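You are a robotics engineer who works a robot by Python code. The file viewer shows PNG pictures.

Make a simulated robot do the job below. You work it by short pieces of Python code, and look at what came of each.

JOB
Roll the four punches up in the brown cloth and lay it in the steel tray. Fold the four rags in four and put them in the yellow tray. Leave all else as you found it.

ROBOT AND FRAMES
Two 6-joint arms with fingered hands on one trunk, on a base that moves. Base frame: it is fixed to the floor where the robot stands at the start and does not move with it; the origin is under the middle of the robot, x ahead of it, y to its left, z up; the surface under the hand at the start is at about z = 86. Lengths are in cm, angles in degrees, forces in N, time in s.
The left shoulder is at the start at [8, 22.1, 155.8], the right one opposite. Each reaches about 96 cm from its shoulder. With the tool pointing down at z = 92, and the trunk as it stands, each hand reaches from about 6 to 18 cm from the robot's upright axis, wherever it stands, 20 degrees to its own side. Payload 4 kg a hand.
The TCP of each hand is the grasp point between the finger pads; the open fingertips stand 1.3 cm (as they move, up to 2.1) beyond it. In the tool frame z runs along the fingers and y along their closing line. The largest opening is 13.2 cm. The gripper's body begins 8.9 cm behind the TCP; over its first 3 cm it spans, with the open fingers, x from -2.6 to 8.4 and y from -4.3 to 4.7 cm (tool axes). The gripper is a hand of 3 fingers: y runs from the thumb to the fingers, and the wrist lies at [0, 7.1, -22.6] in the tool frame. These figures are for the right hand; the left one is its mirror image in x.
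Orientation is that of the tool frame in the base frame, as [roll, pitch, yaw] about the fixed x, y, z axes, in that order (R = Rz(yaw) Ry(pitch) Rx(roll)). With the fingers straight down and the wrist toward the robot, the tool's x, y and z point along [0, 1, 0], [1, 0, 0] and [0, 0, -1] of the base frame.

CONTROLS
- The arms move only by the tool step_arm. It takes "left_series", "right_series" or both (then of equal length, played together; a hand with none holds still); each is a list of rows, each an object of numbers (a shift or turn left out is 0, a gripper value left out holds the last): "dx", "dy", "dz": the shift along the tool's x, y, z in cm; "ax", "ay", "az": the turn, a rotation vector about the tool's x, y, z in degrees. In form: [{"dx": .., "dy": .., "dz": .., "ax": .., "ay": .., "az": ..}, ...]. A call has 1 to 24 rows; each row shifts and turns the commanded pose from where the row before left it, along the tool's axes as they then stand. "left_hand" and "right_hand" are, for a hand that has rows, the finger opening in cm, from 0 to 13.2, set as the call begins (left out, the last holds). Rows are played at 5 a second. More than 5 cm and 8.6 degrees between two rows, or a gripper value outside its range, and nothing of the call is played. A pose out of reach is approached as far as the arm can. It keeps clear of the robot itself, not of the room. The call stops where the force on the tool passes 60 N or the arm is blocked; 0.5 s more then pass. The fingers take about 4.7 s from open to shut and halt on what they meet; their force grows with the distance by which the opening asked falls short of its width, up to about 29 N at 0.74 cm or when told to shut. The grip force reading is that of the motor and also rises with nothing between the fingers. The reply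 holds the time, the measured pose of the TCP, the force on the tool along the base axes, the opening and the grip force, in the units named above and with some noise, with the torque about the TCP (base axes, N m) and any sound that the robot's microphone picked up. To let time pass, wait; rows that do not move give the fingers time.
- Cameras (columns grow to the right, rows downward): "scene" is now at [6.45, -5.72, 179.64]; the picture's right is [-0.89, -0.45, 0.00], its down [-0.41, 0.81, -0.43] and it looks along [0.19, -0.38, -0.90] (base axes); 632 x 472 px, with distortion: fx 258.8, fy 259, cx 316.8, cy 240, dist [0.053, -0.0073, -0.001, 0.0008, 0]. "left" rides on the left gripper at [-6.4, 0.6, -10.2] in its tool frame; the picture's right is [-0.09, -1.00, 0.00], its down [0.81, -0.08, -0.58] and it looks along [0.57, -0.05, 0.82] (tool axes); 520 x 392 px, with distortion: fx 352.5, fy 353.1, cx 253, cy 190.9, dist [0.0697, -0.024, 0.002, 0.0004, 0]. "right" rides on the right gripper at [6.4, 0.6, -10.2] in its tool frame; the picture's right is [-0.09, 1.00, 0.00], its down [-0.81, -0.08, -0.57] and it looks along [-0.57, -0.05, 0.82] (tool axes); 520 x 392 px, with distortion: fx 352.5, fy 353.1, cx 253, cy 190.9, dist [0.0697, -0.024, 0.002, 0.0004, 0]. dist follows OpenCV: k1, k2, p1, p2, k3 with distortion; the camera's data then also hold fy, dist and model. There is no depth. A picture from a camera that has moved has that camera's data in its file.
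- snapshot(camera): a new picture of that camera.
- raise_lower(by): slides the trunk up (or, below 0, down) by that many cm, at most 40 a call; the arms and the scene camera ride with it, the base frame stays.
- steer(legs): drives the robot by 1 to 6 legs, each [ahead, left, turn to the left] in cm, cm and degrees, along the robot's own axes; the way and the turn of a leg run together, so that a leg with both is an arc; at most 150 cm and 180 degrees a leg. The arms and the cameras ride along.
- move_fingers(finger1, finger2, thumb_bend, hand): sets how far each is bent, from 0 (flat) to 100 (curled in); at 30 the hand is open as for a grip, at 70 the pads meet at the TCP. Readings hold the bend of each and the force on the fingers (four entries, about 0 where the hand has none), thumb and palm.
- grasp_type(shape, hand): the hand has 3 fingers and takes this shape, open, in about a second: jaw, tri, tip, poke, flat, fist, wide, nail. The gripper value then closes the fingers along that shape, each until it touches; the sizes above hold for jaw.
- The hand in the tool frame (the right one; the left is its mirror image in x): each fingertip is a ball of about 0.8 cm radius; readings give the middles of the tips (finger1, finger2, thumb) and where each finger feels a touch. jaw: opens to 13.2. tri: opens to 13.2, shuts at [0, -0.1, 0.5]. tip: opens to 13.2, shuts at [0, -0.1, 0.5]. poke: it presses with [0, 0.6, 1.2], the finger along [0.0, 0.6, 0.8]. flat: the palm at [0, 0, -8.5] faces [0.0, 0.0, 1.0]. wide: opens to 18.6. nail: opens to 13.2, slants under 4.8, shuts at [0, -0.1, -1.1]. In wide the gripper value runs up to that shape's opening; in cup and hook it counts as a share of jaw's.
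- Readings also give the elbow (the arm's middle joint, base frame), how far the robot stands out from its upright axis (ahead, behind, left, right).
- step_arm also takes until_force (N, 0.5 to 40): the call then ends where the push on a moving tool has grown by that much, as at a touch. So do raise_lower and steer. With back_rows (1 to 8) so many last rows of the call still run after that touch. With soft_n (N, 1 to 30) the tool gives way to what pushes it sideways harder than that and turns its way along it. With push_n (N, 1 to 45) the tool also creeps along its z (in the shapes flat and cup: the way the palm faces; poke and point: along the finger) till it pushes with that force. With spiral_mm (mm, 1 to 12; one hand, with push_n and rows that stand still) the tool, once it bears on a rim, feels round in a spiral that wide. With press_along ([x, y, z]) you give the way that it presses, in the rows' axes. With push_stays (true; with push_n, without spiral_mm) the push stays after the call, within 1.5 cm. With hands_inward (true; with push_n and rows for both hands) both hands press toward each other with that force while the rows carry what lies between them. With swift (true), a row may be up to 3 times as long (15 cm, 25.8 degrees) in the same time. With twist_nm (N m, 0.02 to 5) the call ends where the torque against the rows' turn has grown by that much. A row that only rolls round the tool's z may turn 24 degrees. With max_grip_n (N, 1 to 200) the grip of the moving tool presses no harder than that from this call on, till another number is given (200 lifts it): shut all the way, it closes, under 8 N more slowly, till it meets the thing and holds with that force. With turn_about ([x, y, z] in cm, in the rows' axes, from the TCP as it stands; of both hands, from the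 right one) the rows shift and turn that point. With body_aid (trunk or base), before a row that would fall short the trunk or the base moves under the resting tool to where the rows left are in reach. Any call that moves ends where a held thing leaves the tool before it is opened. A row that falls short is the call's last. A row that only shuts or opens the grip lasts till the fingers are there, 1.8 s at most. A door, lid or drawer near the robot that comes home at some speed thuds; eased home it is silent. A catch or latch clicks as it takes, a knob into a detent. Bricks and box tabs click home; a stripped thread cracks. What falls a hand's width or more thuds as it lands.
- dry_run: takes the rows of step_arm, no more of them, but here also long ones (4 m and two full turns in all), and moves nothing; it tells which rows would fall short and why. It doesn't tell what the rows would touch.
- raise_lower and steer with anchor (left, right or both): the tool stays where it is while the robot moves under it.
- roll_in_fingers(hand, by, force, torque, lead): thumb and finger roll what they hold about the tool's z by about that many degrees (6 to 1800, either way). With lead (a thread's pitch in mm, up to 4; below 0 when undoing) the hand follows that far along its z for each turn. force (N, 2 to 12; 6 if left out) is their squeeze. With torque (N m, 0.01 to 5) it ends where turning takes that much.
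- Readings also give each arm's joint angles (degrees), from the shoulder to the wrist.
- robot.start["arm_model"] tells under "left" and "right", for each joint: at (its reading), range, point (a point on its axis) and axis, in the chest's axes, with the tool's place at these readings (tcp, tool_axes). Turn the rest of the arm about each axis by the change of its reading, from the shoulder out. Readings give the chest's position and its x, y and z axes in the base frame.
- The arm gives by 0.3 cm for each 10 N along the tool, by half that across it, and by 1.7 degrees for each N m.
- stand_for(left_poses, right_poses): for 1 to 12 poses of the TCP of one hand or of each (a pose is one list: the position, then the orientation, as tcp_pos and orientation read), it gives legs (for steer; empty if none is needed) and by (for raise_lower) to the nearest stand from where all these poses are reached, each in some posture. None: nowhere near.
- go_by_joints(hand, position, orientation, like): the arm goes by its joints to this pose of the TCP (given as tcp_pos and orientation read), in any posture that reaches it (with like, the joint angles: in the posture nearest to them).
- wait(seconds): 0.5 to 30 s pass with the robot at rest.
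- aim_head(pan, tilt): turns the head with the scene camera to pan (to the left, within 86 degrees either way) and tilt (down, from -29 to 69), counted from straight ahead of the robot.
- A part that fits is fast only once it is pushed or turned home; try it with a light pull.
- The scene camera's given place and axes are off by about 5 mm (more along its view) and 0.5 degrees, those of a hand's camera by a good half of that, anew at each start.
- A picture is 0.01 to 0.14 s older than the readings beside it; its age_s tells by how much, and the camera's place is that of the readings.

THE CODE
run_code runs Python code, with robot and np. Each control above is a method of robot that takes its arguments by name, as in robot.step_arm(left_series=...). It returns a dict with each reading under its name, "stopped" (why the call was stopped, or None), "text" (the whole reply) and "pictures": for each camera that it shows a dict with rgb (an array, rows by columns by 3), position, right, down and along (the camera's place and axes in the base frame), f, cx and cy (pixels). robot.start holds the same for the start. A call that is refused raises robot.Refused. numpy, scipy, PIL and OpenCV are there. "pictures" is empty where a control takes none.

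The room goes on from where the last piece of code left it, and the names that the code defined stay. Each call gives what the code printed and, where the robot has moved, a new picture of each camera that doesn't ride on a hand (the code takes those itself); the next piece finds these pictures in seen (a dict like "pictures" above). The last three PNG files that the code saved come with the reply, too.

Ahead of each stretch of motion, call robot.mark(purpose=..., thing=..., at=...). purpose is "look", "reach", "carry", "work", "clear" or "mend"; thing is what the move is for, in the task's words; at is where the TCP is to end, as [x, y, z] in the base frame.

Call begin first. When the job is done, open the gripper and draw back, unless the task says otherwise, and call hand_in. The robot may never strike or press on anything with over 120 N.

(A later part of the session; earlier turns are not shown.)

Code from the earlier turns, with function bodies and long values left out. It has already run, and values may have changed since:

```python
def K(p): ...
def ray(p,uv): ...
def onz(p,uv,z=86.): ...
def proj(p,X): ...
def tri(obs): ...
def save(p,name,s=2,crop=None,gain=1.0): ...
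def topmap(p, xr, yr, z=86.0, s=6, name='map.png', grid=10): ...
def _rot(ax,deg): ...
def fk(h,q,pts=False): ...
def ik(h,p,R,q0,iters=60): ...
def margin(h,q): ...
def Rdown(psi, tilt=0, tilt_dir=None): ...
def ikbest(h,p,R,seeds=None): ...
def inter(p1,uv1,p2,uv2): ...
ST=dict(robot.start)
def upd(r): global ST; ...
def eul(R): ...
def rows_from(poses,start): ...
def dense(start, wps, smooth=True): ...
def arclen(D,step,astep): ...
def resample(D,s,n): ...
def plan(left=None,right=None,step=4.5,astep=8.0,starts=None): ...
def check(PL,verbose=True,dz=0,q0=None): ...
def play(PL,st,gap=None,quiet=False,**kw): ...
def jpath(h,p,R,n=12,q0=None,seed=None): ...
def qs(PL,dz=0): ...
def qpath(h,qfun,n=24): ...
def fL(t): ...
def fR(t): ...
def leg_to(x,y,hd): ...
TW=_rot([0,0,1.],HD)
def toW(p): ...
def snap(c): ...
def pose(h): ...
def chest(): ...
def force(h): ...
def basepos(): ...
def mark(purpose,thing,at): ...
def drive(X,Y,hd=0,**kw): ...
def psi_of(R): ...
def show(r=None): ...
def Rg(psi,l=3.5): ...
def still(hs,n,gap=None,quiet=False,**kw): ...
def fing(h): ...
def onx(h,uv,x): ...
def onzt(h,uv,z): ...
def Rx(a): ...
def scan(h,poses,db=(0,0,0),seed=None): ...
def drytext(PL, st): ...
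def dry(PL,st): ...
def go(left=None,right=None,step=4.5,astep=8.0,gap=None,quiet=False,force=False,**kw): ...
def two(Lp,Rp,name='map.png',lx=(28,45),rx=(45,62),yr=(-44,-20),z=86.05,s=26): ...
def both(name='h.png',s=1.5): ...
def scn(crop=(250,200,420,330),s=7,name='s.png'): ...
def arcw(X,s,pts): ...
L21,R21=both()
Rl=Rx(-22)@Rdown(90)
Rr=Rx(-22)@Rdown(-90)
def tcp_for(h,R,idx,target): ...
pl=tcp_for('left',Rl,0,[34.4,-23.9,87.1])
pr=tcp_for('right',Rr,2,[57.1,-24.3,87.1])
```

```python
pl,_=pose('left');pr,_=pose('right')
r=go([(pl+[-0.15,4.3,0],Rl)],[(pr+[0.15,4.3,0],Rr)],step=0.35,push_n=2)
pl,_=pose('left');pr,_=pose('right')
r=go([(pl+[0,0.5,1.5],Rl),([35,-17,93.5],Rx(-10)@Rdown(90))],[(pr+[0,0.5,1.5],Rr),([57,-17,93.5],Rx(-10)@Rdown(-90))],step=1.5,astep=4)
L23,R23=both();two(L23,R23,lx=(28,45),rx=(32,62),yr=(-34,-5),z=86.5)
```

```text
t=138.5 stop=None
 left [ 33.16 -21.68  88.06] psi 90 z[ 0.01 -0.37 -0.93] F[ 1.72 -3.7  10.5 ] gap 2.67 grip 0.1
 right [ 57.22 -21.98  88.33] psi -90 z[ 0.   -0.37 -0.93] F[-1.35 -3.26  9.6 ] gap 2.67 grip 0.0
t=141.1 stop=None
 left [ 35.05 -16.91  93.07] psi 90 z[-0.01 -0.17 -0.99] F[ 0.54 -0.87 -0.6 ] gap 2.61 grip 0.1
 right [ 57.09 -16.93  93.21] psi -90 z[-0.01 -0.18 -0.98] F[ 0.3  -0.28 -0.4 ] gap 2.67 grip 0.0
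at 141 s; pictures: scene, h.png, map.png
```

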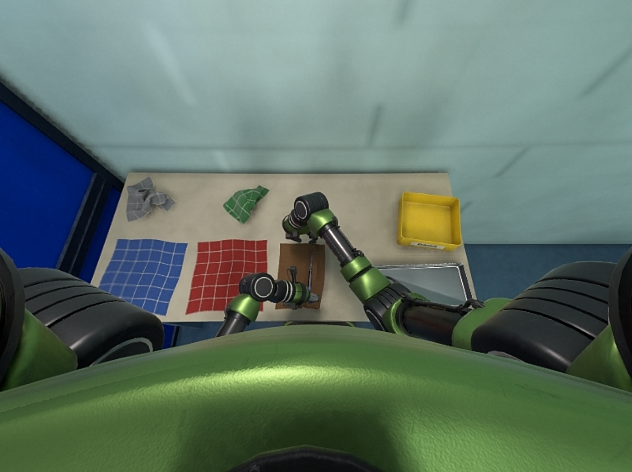

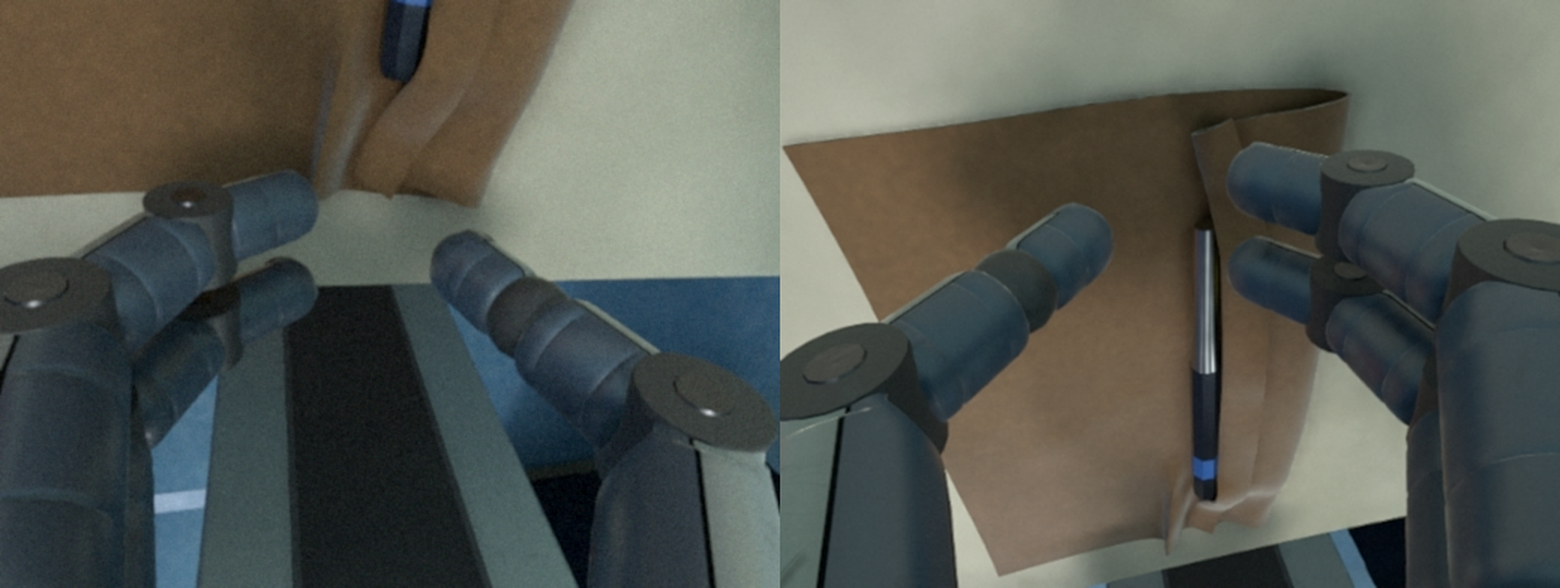

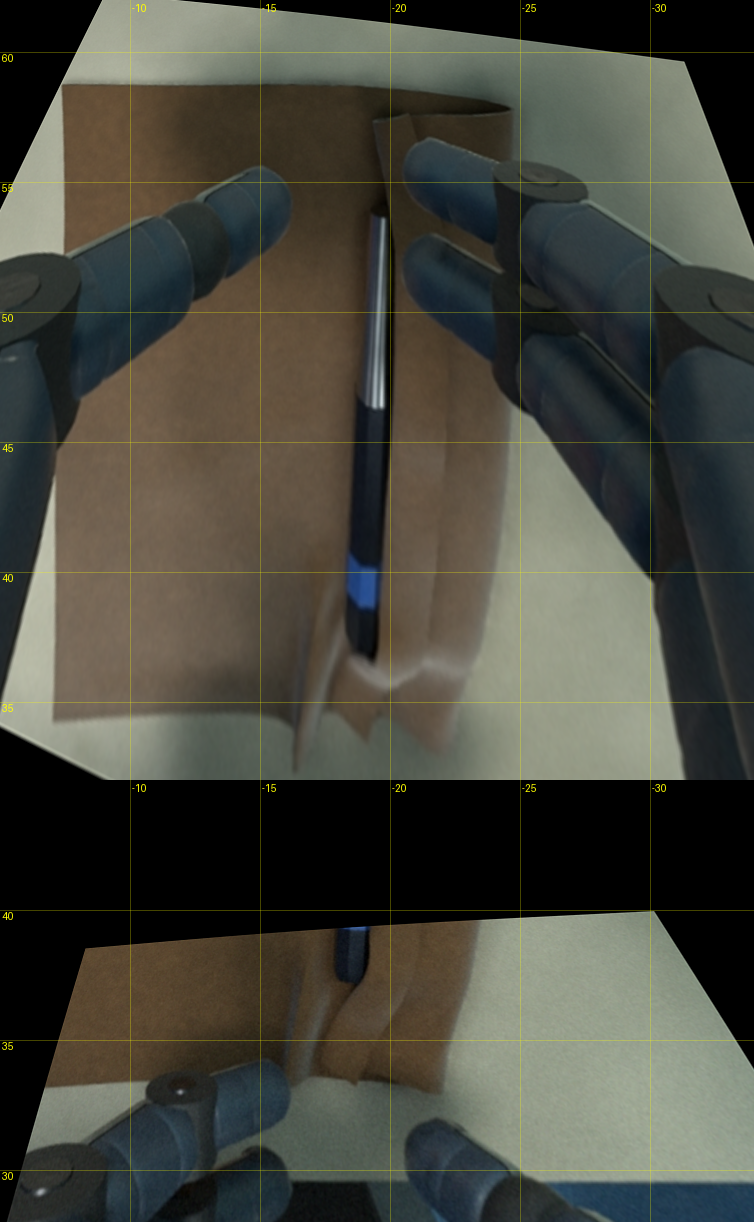

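```python
def mg(h,p,R,db=(0,0,0)):
    c,C=chest();c=c+np.array(db)
    best=-99
    for s in ([0,0,0,90,40,-80,80],[-40,0,0,100,30,-70,110],[-20,0,0,100,10,-100,40],[10,-10,0,100,60,-50,130]):
        q,e=ik(h,C.T@(np.array(p,float)-c),C.T@R,s)
        if e<0.1 and q[5]<0 and q[6]>-60:
            m=margin(h,q)
            if q[1]<-24 and q[0]>5: m=min(m,-1)
            best=max(best,m)
    return best
for db in ((0,0,0),(-8,0,0),(-8,10,0),(-8,-10,0)):
  print('base shift',db)
  for h,X in (('left',36),('right',56),('left',56),('right',36)):
    s=1 if h=='left' else -1
    for nm,y,z,t in (('start',-8.5,87.5,0),('top',-19,97,10),('end',-27,89,25)):
        print(f'  {h:5s} {X} {nm:5s}',' '.join(f'{mg(h,[X,y,z],Rx(t)@Rdown(s*a),db):4.0f}' for a in (0,15,30,45,60,90,120,135,150,165,180)))
```

```text
base shift (0, 0, 0)
  left  36 start  -99    1    6   12   20   34   30   28  -99  -99  -99
  left  36 top    -99  -99    1   10   20   26  -99  -99  -99  -99  -99
  left  36 end    -99    4   12   20   28   21  -99  -99  -99  -99  -99
  right 56 start   18   22   26   32   40   58   18  -99  -99  -99  -99
  right 56 top    -99  -99    2   10   18   37   33   13  -99  -99  -99
  right 56 end    -99    1    4    9   16   32   52   54   34    7  -99
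  left  56 start  -99  -99    3    8   15   33   53   42   20  -99  -99
  left  56 top    -99  -99  -99    2   11   28   27    9  -99  -99  -99
  left  56 end    -99   15   16   21   28   42   10  -99  -99  -99  -99
  right 36 start   12   20   28   38   48   32  -99  -99  -99  -99  -99
  right 36 top    -99    3   12   21   32   29    6  -99  -99  -99  -99
  right 36 end      3    5    8   13   19   36   31   29   28  -99  -99
base shift (-8, 0, 0)
  left  36 start  -99  -99    2    8   16   35   41   39   12  -99  -99
  left  36 top    -99  -99  -99    5   14   33   14  -99  -99  -99  -99
  left  36 end    -99    3   10   18   26   32  -99  -99  -99  -99  -99
  right 56 start  -99  -99  -99  -99   17   42   30    3  -99  -99  -99
  right 56 top    -99  -99    4   11   19   36   38   19  -99  -99  -99
  right 56 end      5    7    9   13   18   33   52   55   36   10  -99
  left  56 start    3    5    8   12   18   34   53   44   23  -99  -99
  left  56 top    -99  -99  -99    5   12   29   32   15  -99  -99  -99
  left  56 end    -99  -99  -99  -99   21   45   17  -99  -99  -99  -99
  right 36 start   10   17   24   33   42   44  -99  -99  -99  -99  -99
  right 36 top    -99  -99    5   14   24   36   22  -99  -99  -99  -99
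  right 36 end    -99    1    4   10   16   33   42   40   34    1  -99
base shift (-8, 10, 0)
  left  36 start  -99    4   11   19   28   48   31    5  -99  -99  -99
  left  36 top    -99  -99    3   12   21   34    0  -99  -99  -99  -99
  left  36 end    -99   17   21   27   33   24  -99  -99  -99  -99  -99
  right 56 start  -99   10   23   27   33   49   40   18  -99  -99  -99
  right 56 top    -99  -99  -99    2    9   26   45   33   13  -99  -99
  right 56 end      1    1    2    5    9   22   40   50   47   27    3
  left  56 start   11   12   15   20   27   43   48   28    4  -99  -99
  left  56 top      1    4    8   14   21   37   22    3  -99  -99  -99
  left  56 end    -99  -99  -99  -99  -99  -99  -99  -99  -99  -99  -99
  right 36 start    3    9   16   25   34   54   16  -99  -99  -99  -99
  right 36 top    -99  -99  -99    2   10   30   28   27    2  -99  -99
  right 36 end    -99  -99  -99  -99  -99   13   31   -1   -1   -1   -1
base shift (-8, -10, 0)
  left  36 start  -99  -99  -99  -99    5   20   40   -1   -1   -1  -99
  left  36 top    -99  -99  -99  -99    5   25   25   17  -99  -99  -99
  left  36 end    -99  -99    4   12   21   38    8  -99  -99  -99  -99
  right 56 start  -99  -99  -99  -99  -99  -99  -99  -99  -99  -99  -99
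  right 56 top      5    9   14   21   29   46   28    7  -99  -99  -99
  right 56 end     15   16   19   23   29   45   63   47   21  -99  -99
  left  56 start    2    2    4    7   12   26   44   54   41   20  -99
  left  56 top    -99  -99  -99  -99    5   22   40   29   11  -99  -99
  left  56 end    -99  -99   17   20   25   40   29    9  -99  -99  -99
  right 36 start   25   28   35   42   51   37  -99  -99  -99  -99  -99
  right 36 top    -99    6   15   24   34   44    4  -99  -99  -99  -99
  right 36 end      8   12   18   24   33   51   47   31  -99  -99  -99
at 141 s; pictures: none, as the robot has not moved
```

```python
mark("reach","brown cloth: corners of its left edge",[56.4,-9,88])
r=go([([35.4,-8.7,91],Rdown(90))],[([56.4,-9.0,91],Rdown(-90))],step=2.2,astep=4,gap={'left':2.3,'right':2.3})
L24,R24=both();two(L24,R24,yr=(-22,2))
```

```text
t=142.6 stop=None
 left [35.31 -8.72 91.  ] psi 90 z[-0.   -0.01 -1.  ] F[ 1.51 -1.41 -1.2 ] gap 2.35 grip 0.0
 right [56.36 -8.97 90.95] psi -90 z[ 0.   -0.01 -1.  ] F[ 0.4  -0.11 -0.4 ] gap 2.35 grip 0.2
at 143 s; pictures: scene, h.png, map.png
```

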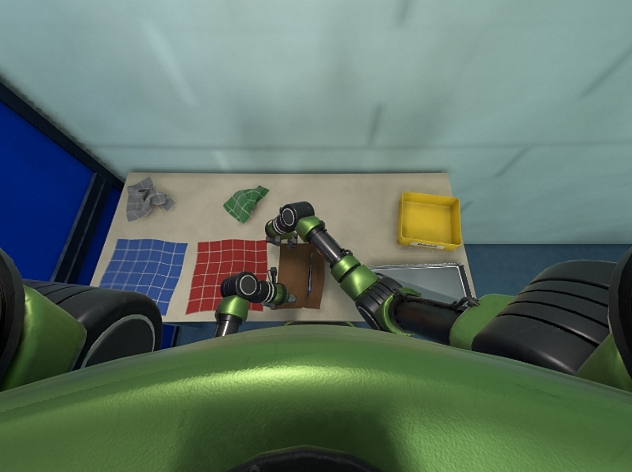

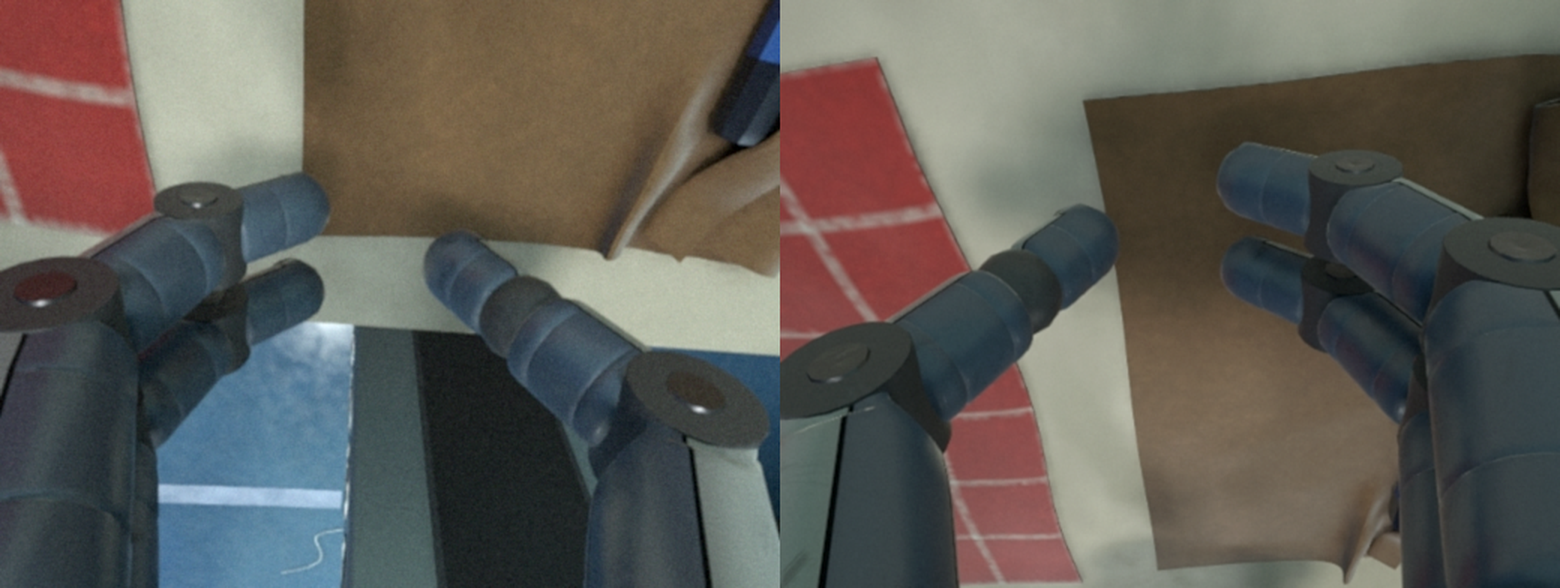

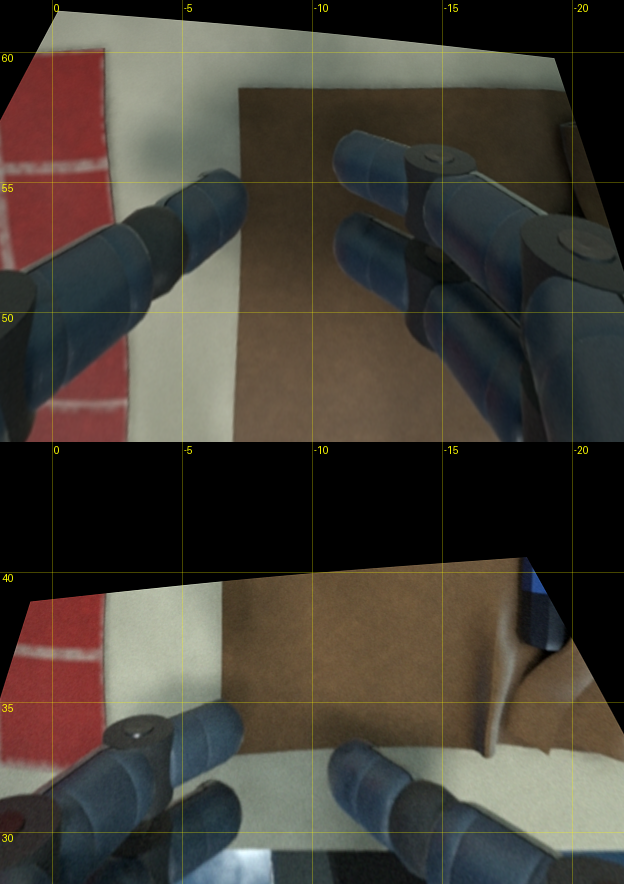

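```python
def pinch(left=None,right=None,zc=87.6,push=7,grip=20,rows=6):
    W={h:w for h,w in(('left',left),('right',right)) if w is not None}
    hs=list(W)
    go(**{h:[([w[0][0],w[0][1],zc+0.6],w[1])] for h,w in W.items()},step=1.2,astep=5,quiet=True)
    go(**{h:[([w[0][0],w[0][1],zc-0.7],w[1])] for h,w in W.items()},step=0.25,until_force=3,quiet=True)
    still(hs,3,push_n=push,quiet=True)
    print('pressed',{h:(pose(h)[0],force(h)) for h in hs})
    still(hs,rows,gap={h:0 for h in hs},max_grip_n=7,push_n=push,quiet=True)
    still(hs,1,gap={h:0 for h in hs},max_grip_n=grip)
mark("work","brown cloth: pinch its left edge and wrap it over",[56.5,-8.9,87.5])
pinch(([35.1,-8.2],Rdown(90)),([56.5,-8.9],Rdown(-90)))
r=go(arcw(35.1,1,[(-8.4,88.8,0),(-9.8,91.5,4)]),arcw(56.55,-1,[(-9.1,88.8,0),(-10.5,91.5,4)]),step=0.7,astep=3)
L25,R25=both()
```

```text
pressed {'left': (array([35.09, -8.27, 87.44]), array([-0.01, -0.22,  6.5 ])), 'right': (array([56.49, -8.87, 87.47]), array([-0.05, -0.09,  6.  ]))}
t=150.6 stop=None
 left [35.18 -8.26 87.45] psi 90 z[ 0.01  0.   -1.  ] F[ 1.48 -0.02  6.3 ] gap 0.00 grip 20.0
 right [56.45 -8.89 87.51] psi -90 z[-0.  0. -1.] F[-1.79 -0.95  5.5 ] gap 0.00 grip 19.8
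t=152.5 stop=None
 left [35.09 -9.76 91.26] psi 90 z[-0.    0.07 -1.  ] F[ 3.34 -0.37 -0.5 ] gap 0.00 grip 19.9
 right [ 56.59 -10.5   91.25] psi -90 z[ 0.    0.07 -1.  ] F[-2.87 -0.01 -0.8 ] gap 0.00 grip 20.6
at 153 s; pictures: scene, h.png
```

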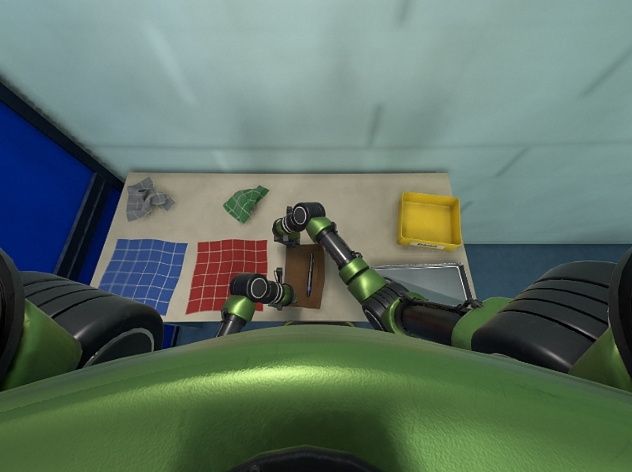

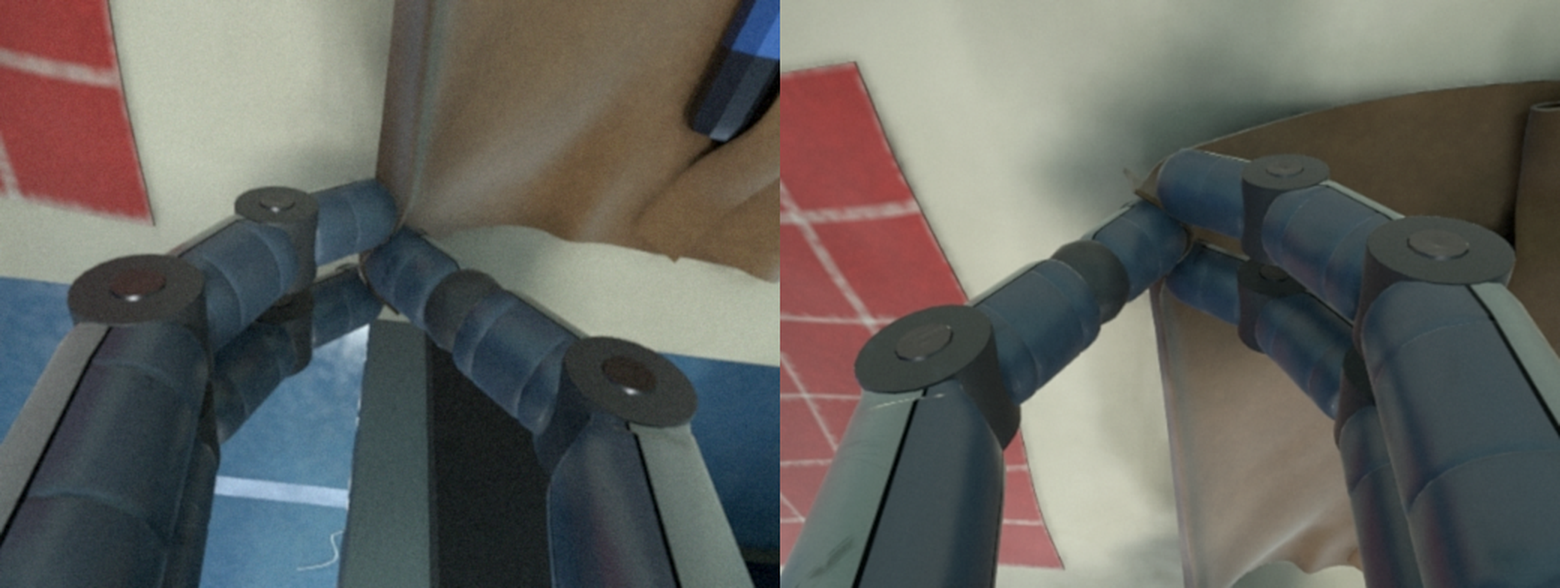

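```python
r=go(arcw(35.35,1,[(-12.8,94.0,7),(-16.8,95.3,11),(-20.3,94.6,15),(-23.3,92.2,18),(-25.0,89.8,20)]),arcw(56.35,-1,[(-13.4,94.0,7),(-17.4,95.3,11),(-20.9,94.6,15),(-23.9,92.2,18),(-25.7,89.8,20)]),step=0.9,astep=3)
L26,R26=both();S=scn()
```

```text
t=158.1 stop=None
 left [ 35.31 -24.96  89.68] psi 90 z[-0.    0.35 -0.94] F[ 1.18  0.26 -0.6 ] gap 0.00 grip 19.6
 right [ 56.36 -25.79  89.8 ] psi -90 z[ 0.    0.34 -0.94] F[-0.5   0.96 -0.7 ] gap 0.00 grip 20.1
at 158 s; pictures: scene, h.png, s.png
```

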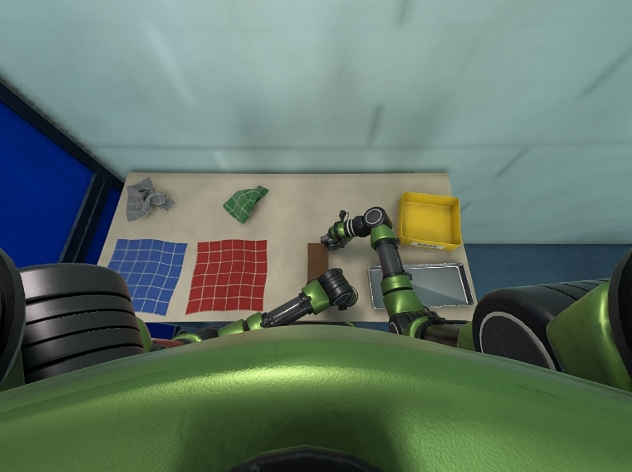

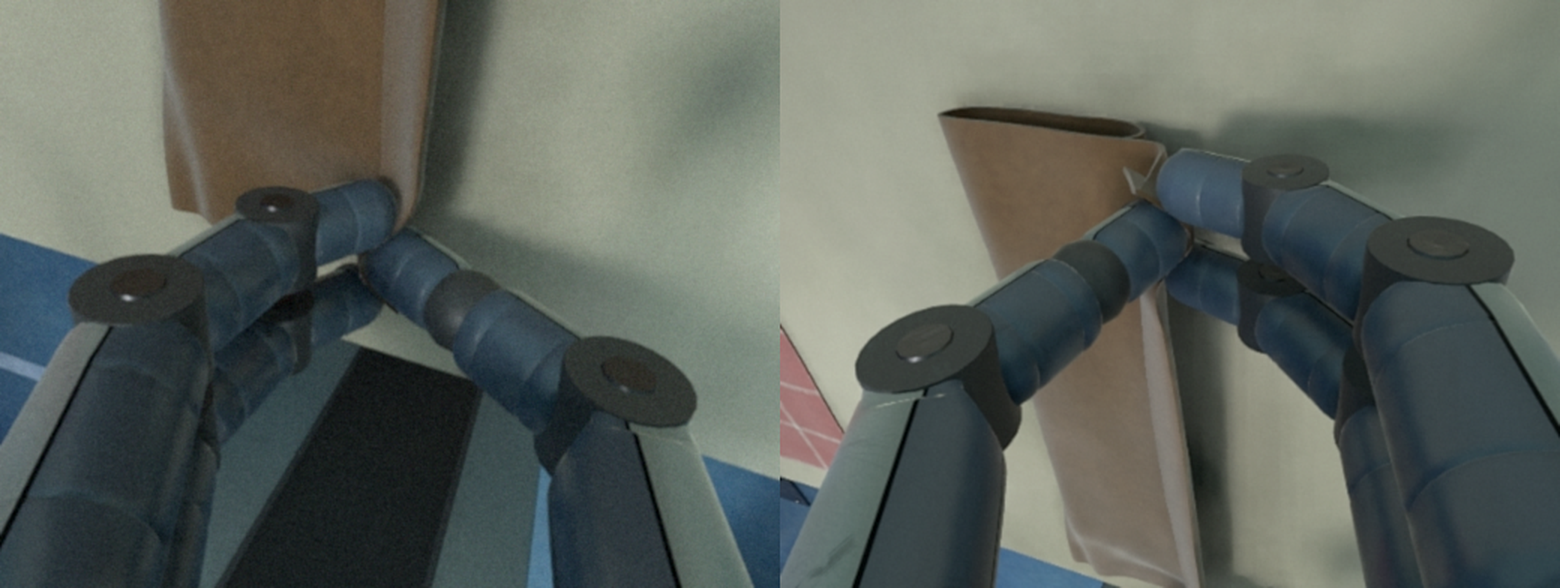

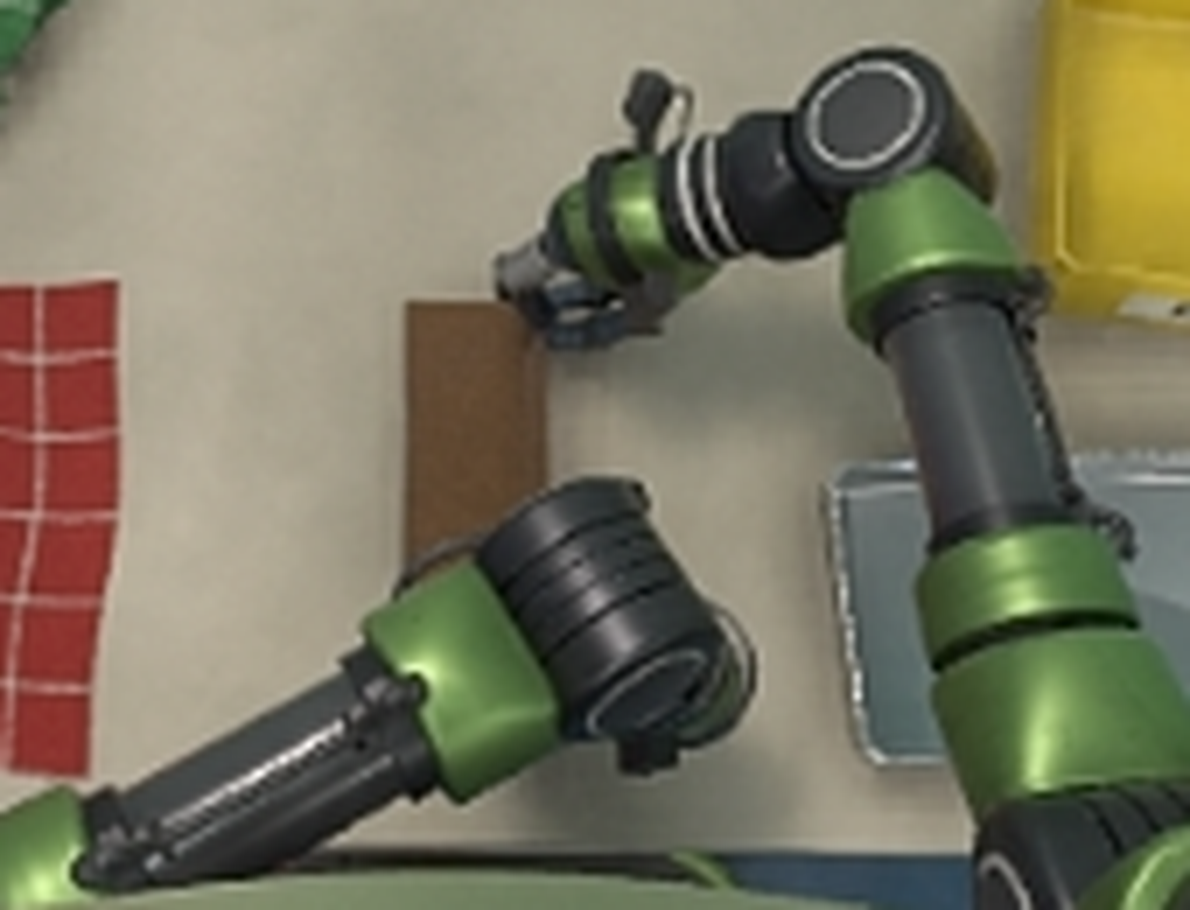

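```python
upd(robot.snapshot(camera='scene'));show()
L26,R26=both();two(L26,R26,lx=(28,45),rx=(32,62),yr=(-34,-10),z=87.0)
save(R26,'r.png',s=5,crop=(90,50,310,200),gain=1.3)
```

```text
t=158.1 stop=None
 left [ 35.31 -24.96  89.68] psi 90 z[-0.    0.35 -0.94] F[ 1.18  0.26 -0.6 ] gap 0.00 grip 19.6
 right [ 56.36 -25.79  89.8 ] psi -90 z[ 0.    0.34 -0.94] F[-0.5   0.96 -0.7 ] gap 0.00 grip 20.1
at 158 s; pictures: h.png, map.png, r.png
```

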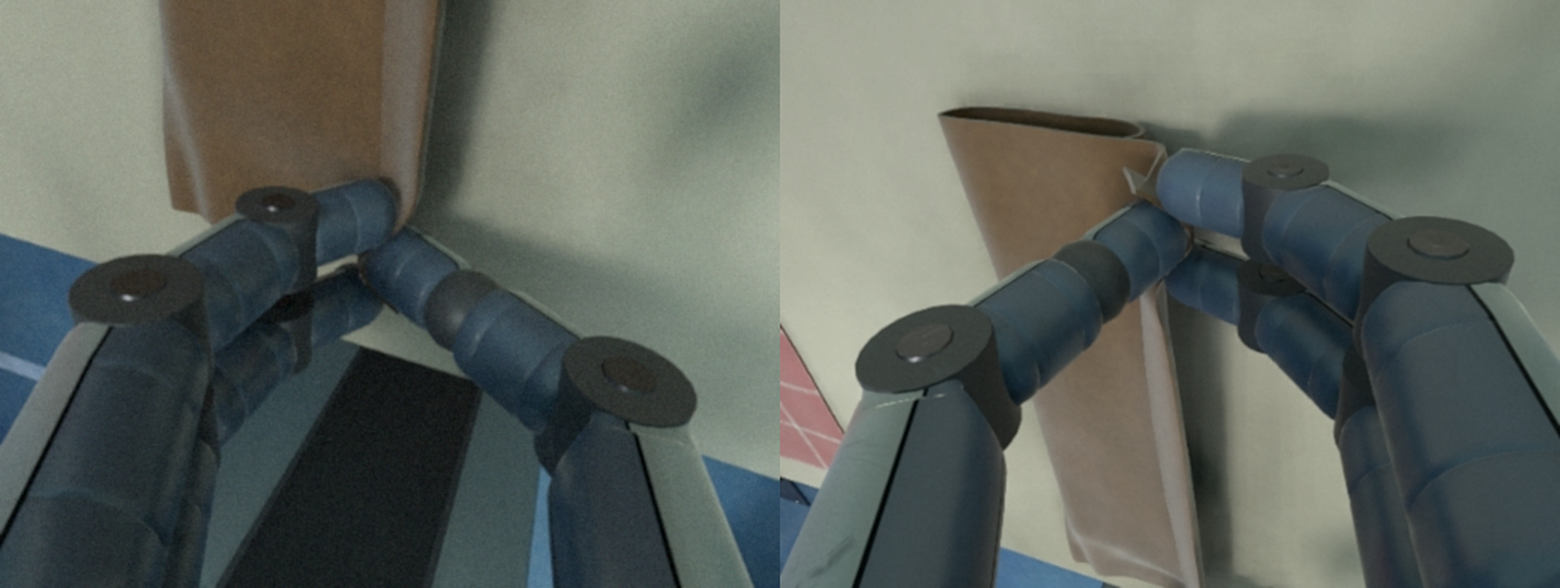

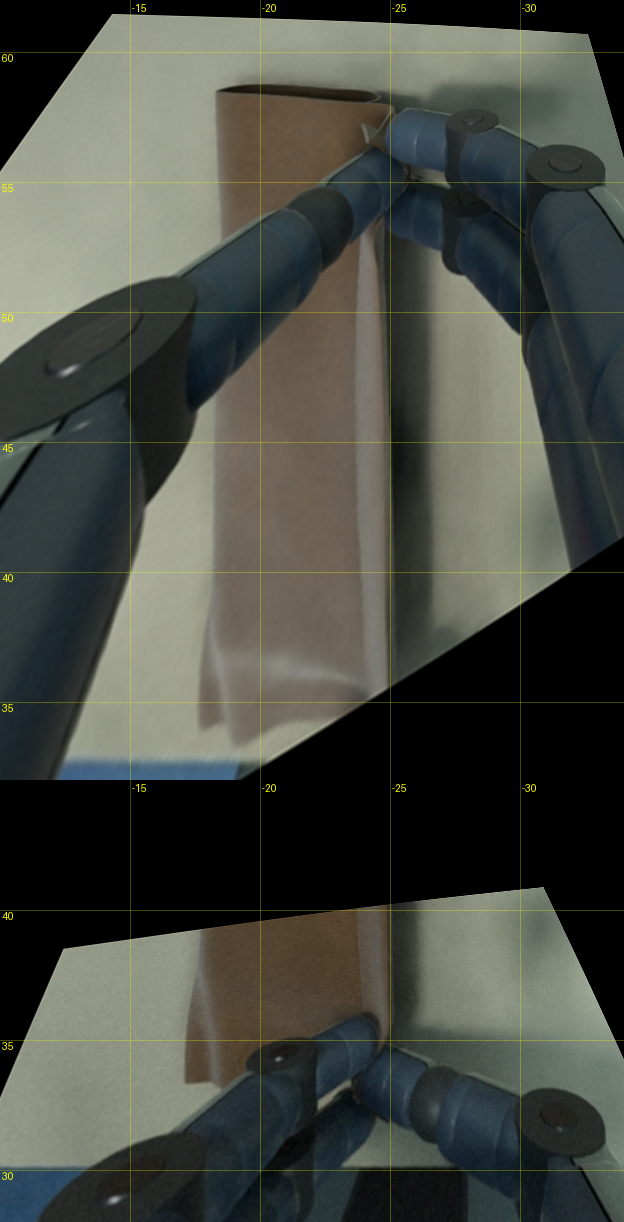

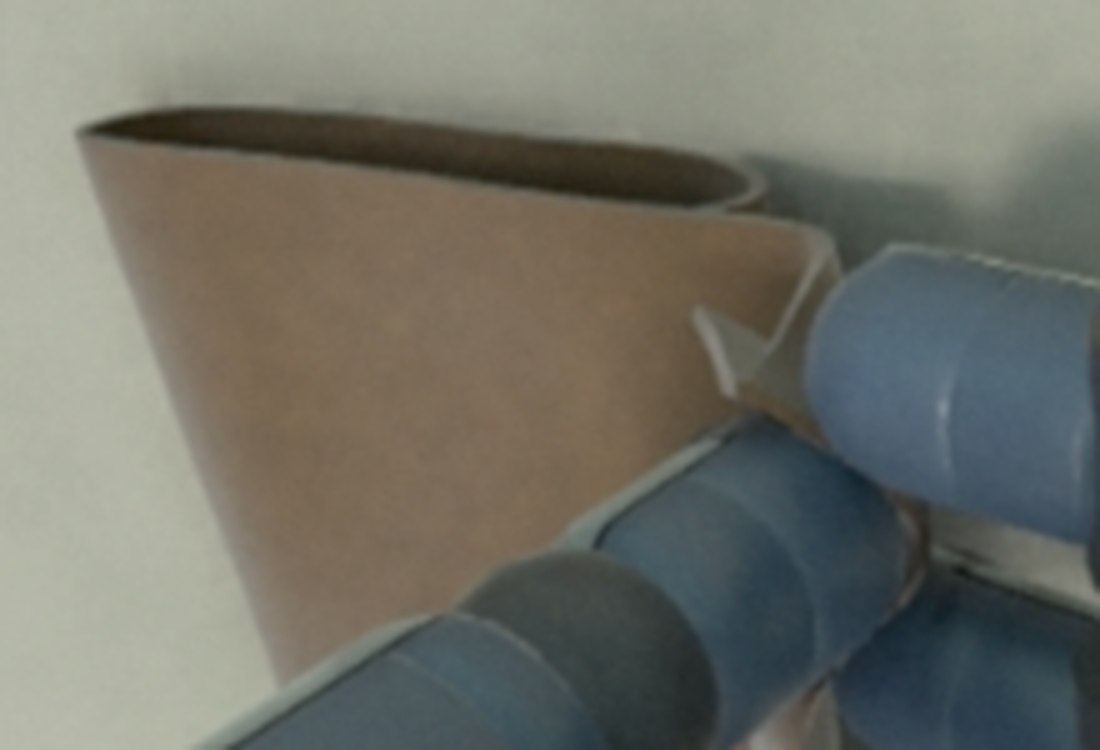

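```python
r=go(arcw(35.35,1,[(-25.4,88.3,30)]),arcw(56.35,-1,[(-26.1,88.3,30)]),step=0.5,astep=3,quiet=True)
mark("clear","brown cloth: outer flap",[55,-27,94])
r=go(arcw(35.35,1,[(-25.8,88.7,30),(-26.6,89.6,28),(-27,92.5,15)]),arcw(56.35,-1,[(-26.5,88.7,30),(-27.3,89.6,28),(-27.7,92.5,15)]),step=0.5,astep=3,gap={'left':2.6,'right':2.6})
L27,R27=both();two(L27,R27,lx=(28,45),rx=(32,62),yr=(-34,-10),z=86.6)
save(R27,'r.png',s=3,crop=(60,20,360,392),gain=1.3)
```

```text
t=162.2 stop=None
 left [ 35.36 -27.03  92.46] psi 90 z[-0.    0.27 -0.96] F[ 0.85  0.1  -0.8 ] gap 2.64 grip 0.1
 right [ 56.34 -27.69  92.51] psi -90 z[-0.    0.26 -0.97] F[ 0.03  0.67 -1.1 ] gap 2.78 grip 0.0
at 162 s; pictures: scene, h.png, map.png, r.png
```

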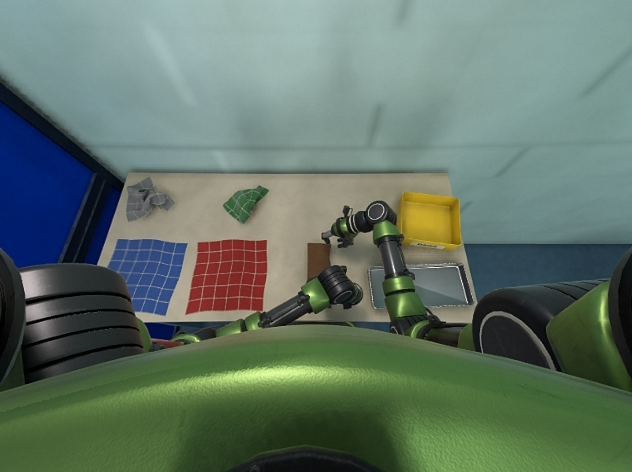

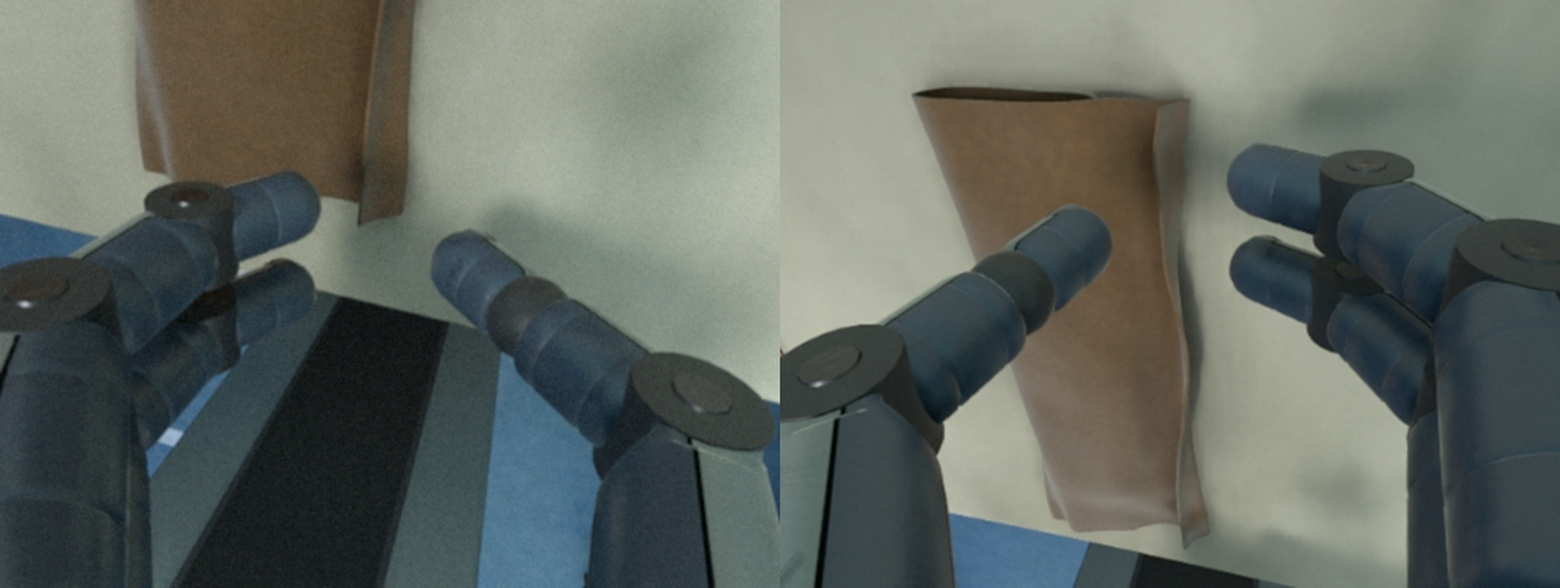

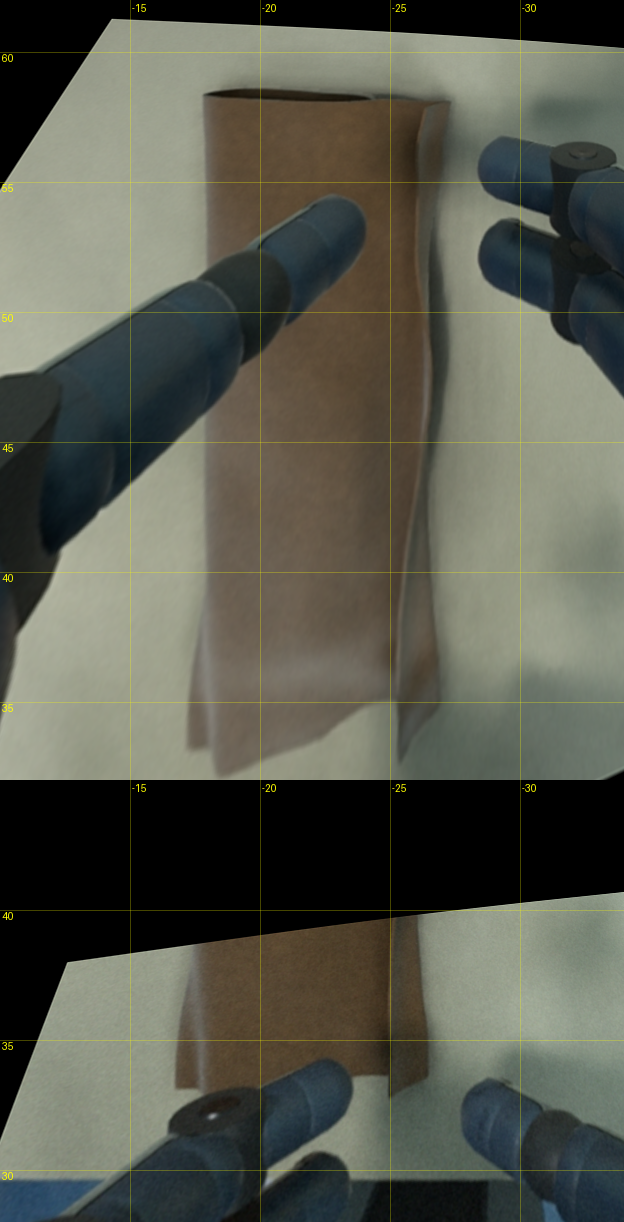

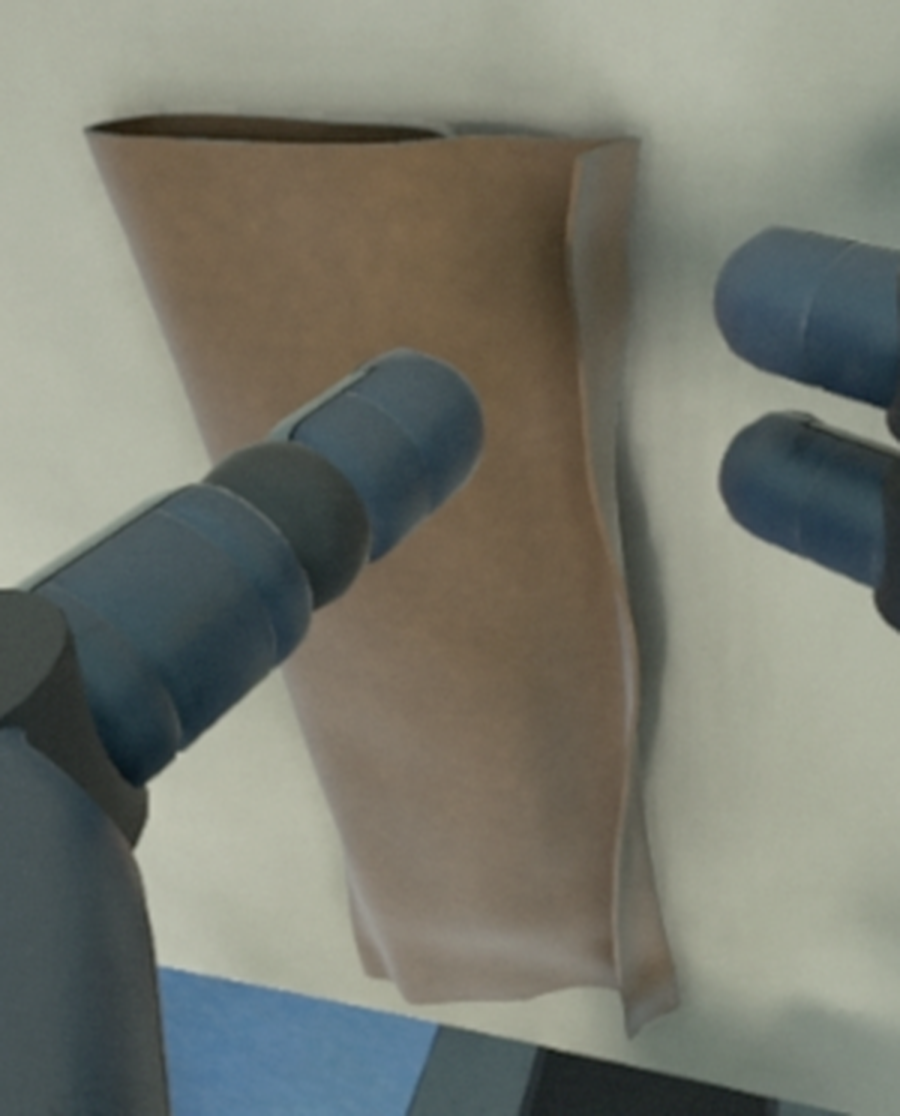

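```python
mark("reach","the roll of punches",[45,-21.2,88])
WL=[([40,-17,95],Rdown(92)),([52,-6,97],Rdown(102)),([62,-6,98],Rdown(115))]
WR=[([54,-27,93.5],Rx(8)@Rdown(-90)),([45,-21.3,91.5],Rg(-90,1))]
r=go(WL,WR,step=2.6,gap={'right':6.8});fing('right')
L28,R28=both();topmap(R28,(30,52),(-34,-10),z=86.7,s=30,grid=5)
PL,st=plan(right=[([45,-21.2,87.6],None),([45,-21.2,95],None),([44,-40,96],Rdown(-130)),([43.5,-57,95],Rdown(-176)),([43.5,-57,91],None),([40.5,-57,88.8],None)]);check(PL);dry(PL,st)
```

```text
t=165.9 stop=None
 left [62.   -5.92 97.98] psi 115 z[-0.   -0.01 -1.  ] F[ 1.34 -0.06 -1.  ] gap 2.64 grip 0.0
 right [ 44.94 -21.31  91.5 ] psi -90 z[-0.   -0.01 -1.  ] F[-0.05 -0.09 -0.2 ] gap 6.67 grip 0.0
right forces [0.0, 0.0, 0.1, 0.0, 0.0, 0.0] tips [[1.21, 4.2, 0.46], [-1.14, 4.18, 0.55], [-0.02, -4.33, 0.34]] bend [50.0, 50.0, 50.0] touch [[0.91, 0.19, 1.49], None, None]
right rows 15 min margin 26 err 0.00 maxjump 10 end q [ 47. -28.   0. 108.  36. -58. 116.]
right hand would fall short: row 10, 11, 12, 13, 14, 15 (row 10: the arm would meet the robot's body; short by 2.2 cm and 6.0 degrees; no clear posture reaches the last pose from here; it does with the base 10.0 cm ahead and 0.0 to the left; it does with the tool turned by [-13.0, -8.0, 0.0] degrees about the base axes; with body_aid the robot looks for a place from which the rows are in reach)
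at 166 s; pictures: scene, h.png, map.png
```

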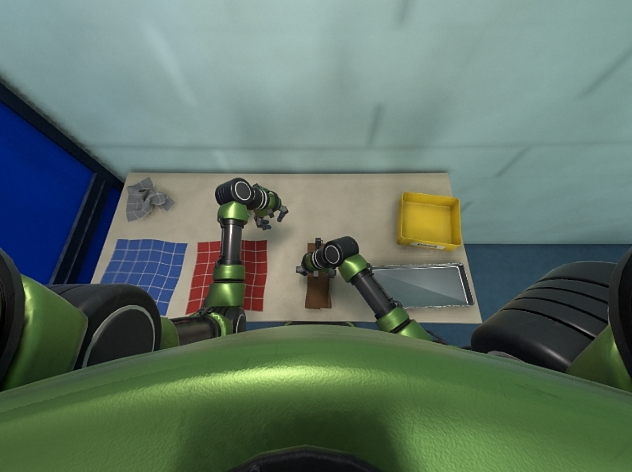

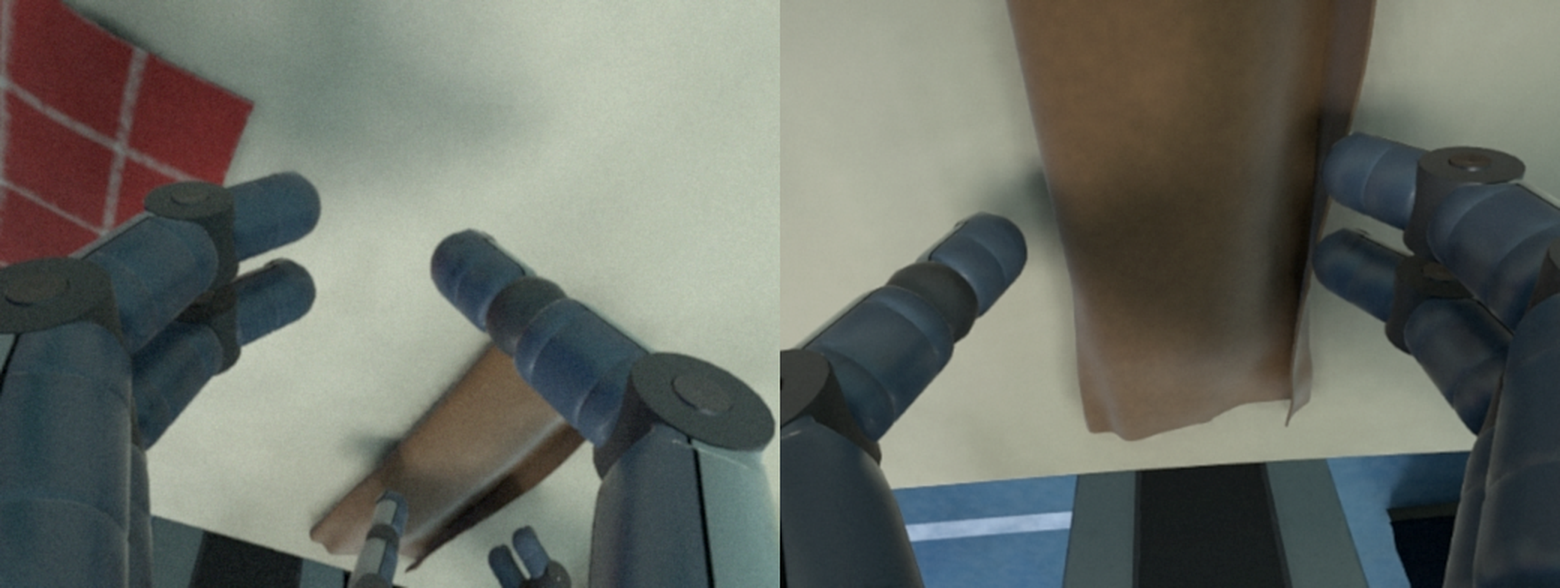

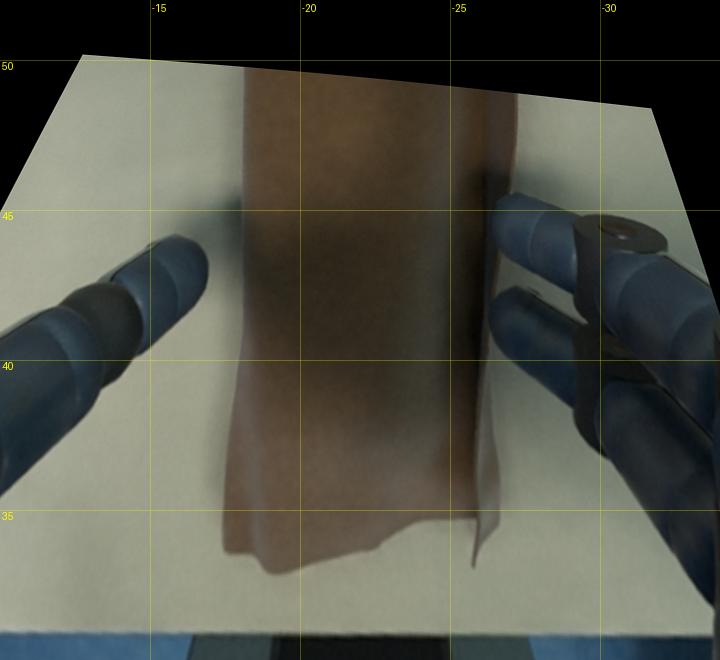

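```python
path=[([45,-21.2,87.6],Rdown(-90)),([45,-21.2,94],Rdown(-90)),([45,-33,95],Rdown(-110)),([45,-45,95],Rdown(-140)),([43.5,-57,94],Rdown(-176)),([43.5,-57,91],Rdown(-176)),([40.5,-57,88.3],Rdown(-176)),([40.5,-57,96],Rdown(-176))]
for db in ((-8,0,0),(-12,0,0),(-12,3,0)):
    print(db)
    for l in scan('right',path,db): print('  ',l)
def ori(R): return eul(TW@R)
def bp(p): return [float(v) for v in TW@np.array(p,float)]
print(robot.stand_for(right_poses=[bp(p)+ori(R) for p,R in path])['text'])
```

```text
(-8, 0, 0)
   [-25, -2, 84, 39, -68, 105] m47 e0.0 elb[ 15. -43. 118.]
   [-25, -3, 97, 37, -77, 112] m38 e0.0 elb[ 14. -43. 118.]
   [-8, -12, 107, 36, -77, 115] m38 e0.0 elb[  8. -44. 118.]
   [12, -16, 110, 33, -70, 124] m37 e0.0 elb[  6. -42. 119.]
   [30, -16, 108, 24, -60, 140] m32 e0.0 elb[  7. -41. 119.]
   [30, -15, 103, 26, -56, 138] m34 e0.0 elb[  7. -41. 119.]
   [33, -19, 101, 29, -52, 131] m41 e0.0 elb[  5. -39. 119.]
   [33, -20, 115, 26, -64, 138] m32 e0.0 elb[  5. -39. 119.]
(-12, 0, 0)
   [-23, 4, 78, 39, -69, 103] m46 e0.0 elb[ 14. -41. 119.]
   [-23, 2, 90, 37, -78, 110] m37 e0.0 elb[ 13. -42. 119.]
   [-7, -6, 101, 36, -77, 115] m38 e0.0 elb[  8. -44. 118.]
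   [11, -10, 105, 32, -70, 125] m42 e0.0 elb[  6. -43. 118.]
   [26, -11, 104, 22, -59, 145] m27 e0.0 elb[  6. -42. 118.]
   [26, -10, 98, 23, -55, 142] m30 e0.0 elb[  6. -43. 118.]
   [29, -13, 97, 26, -51, 137] m35 e0.0 elb[  4. -41. 119.]
   [29, -15, 111, 23, -63, 143] m29 e0.0 elb[  3. -41. 119.]
(-12, 3, 0)
   [-19, 2, 80, 40, -72, 100] m43 e0.0 elb[ 13. -39. 119.]
   [-19, 1, 92, 38, -80, 107] m35 e0.0 elb[ 12. -39. 118.]
   [-2, -6, 101, 37, -80, 110] m35 e0.0 elb[  8. -41. 118.]
   [16, -9, 104, 34, -73, 121] m42 e0.0 elb[  6. -40. 118.]
   [31, -8, 102, 25, -61, 140] m32 e0.0 elb[  7. -40. 118.]
   [31, -8, 96, 26, -57, 137] m35 e0.0 elb[  7. -40. 118.]
   [34, -11, 95, 29, -54, 131] m41 e0.0 elb[  5. -39. 118.]
   [34, -12, 109, 26, -65, 138] m34 e0.0 elb[  5. -38. 118.]
legs: [[0.0, 7.5, 0.0]]
by: 0.0
at 166 s; pictures: scene
```

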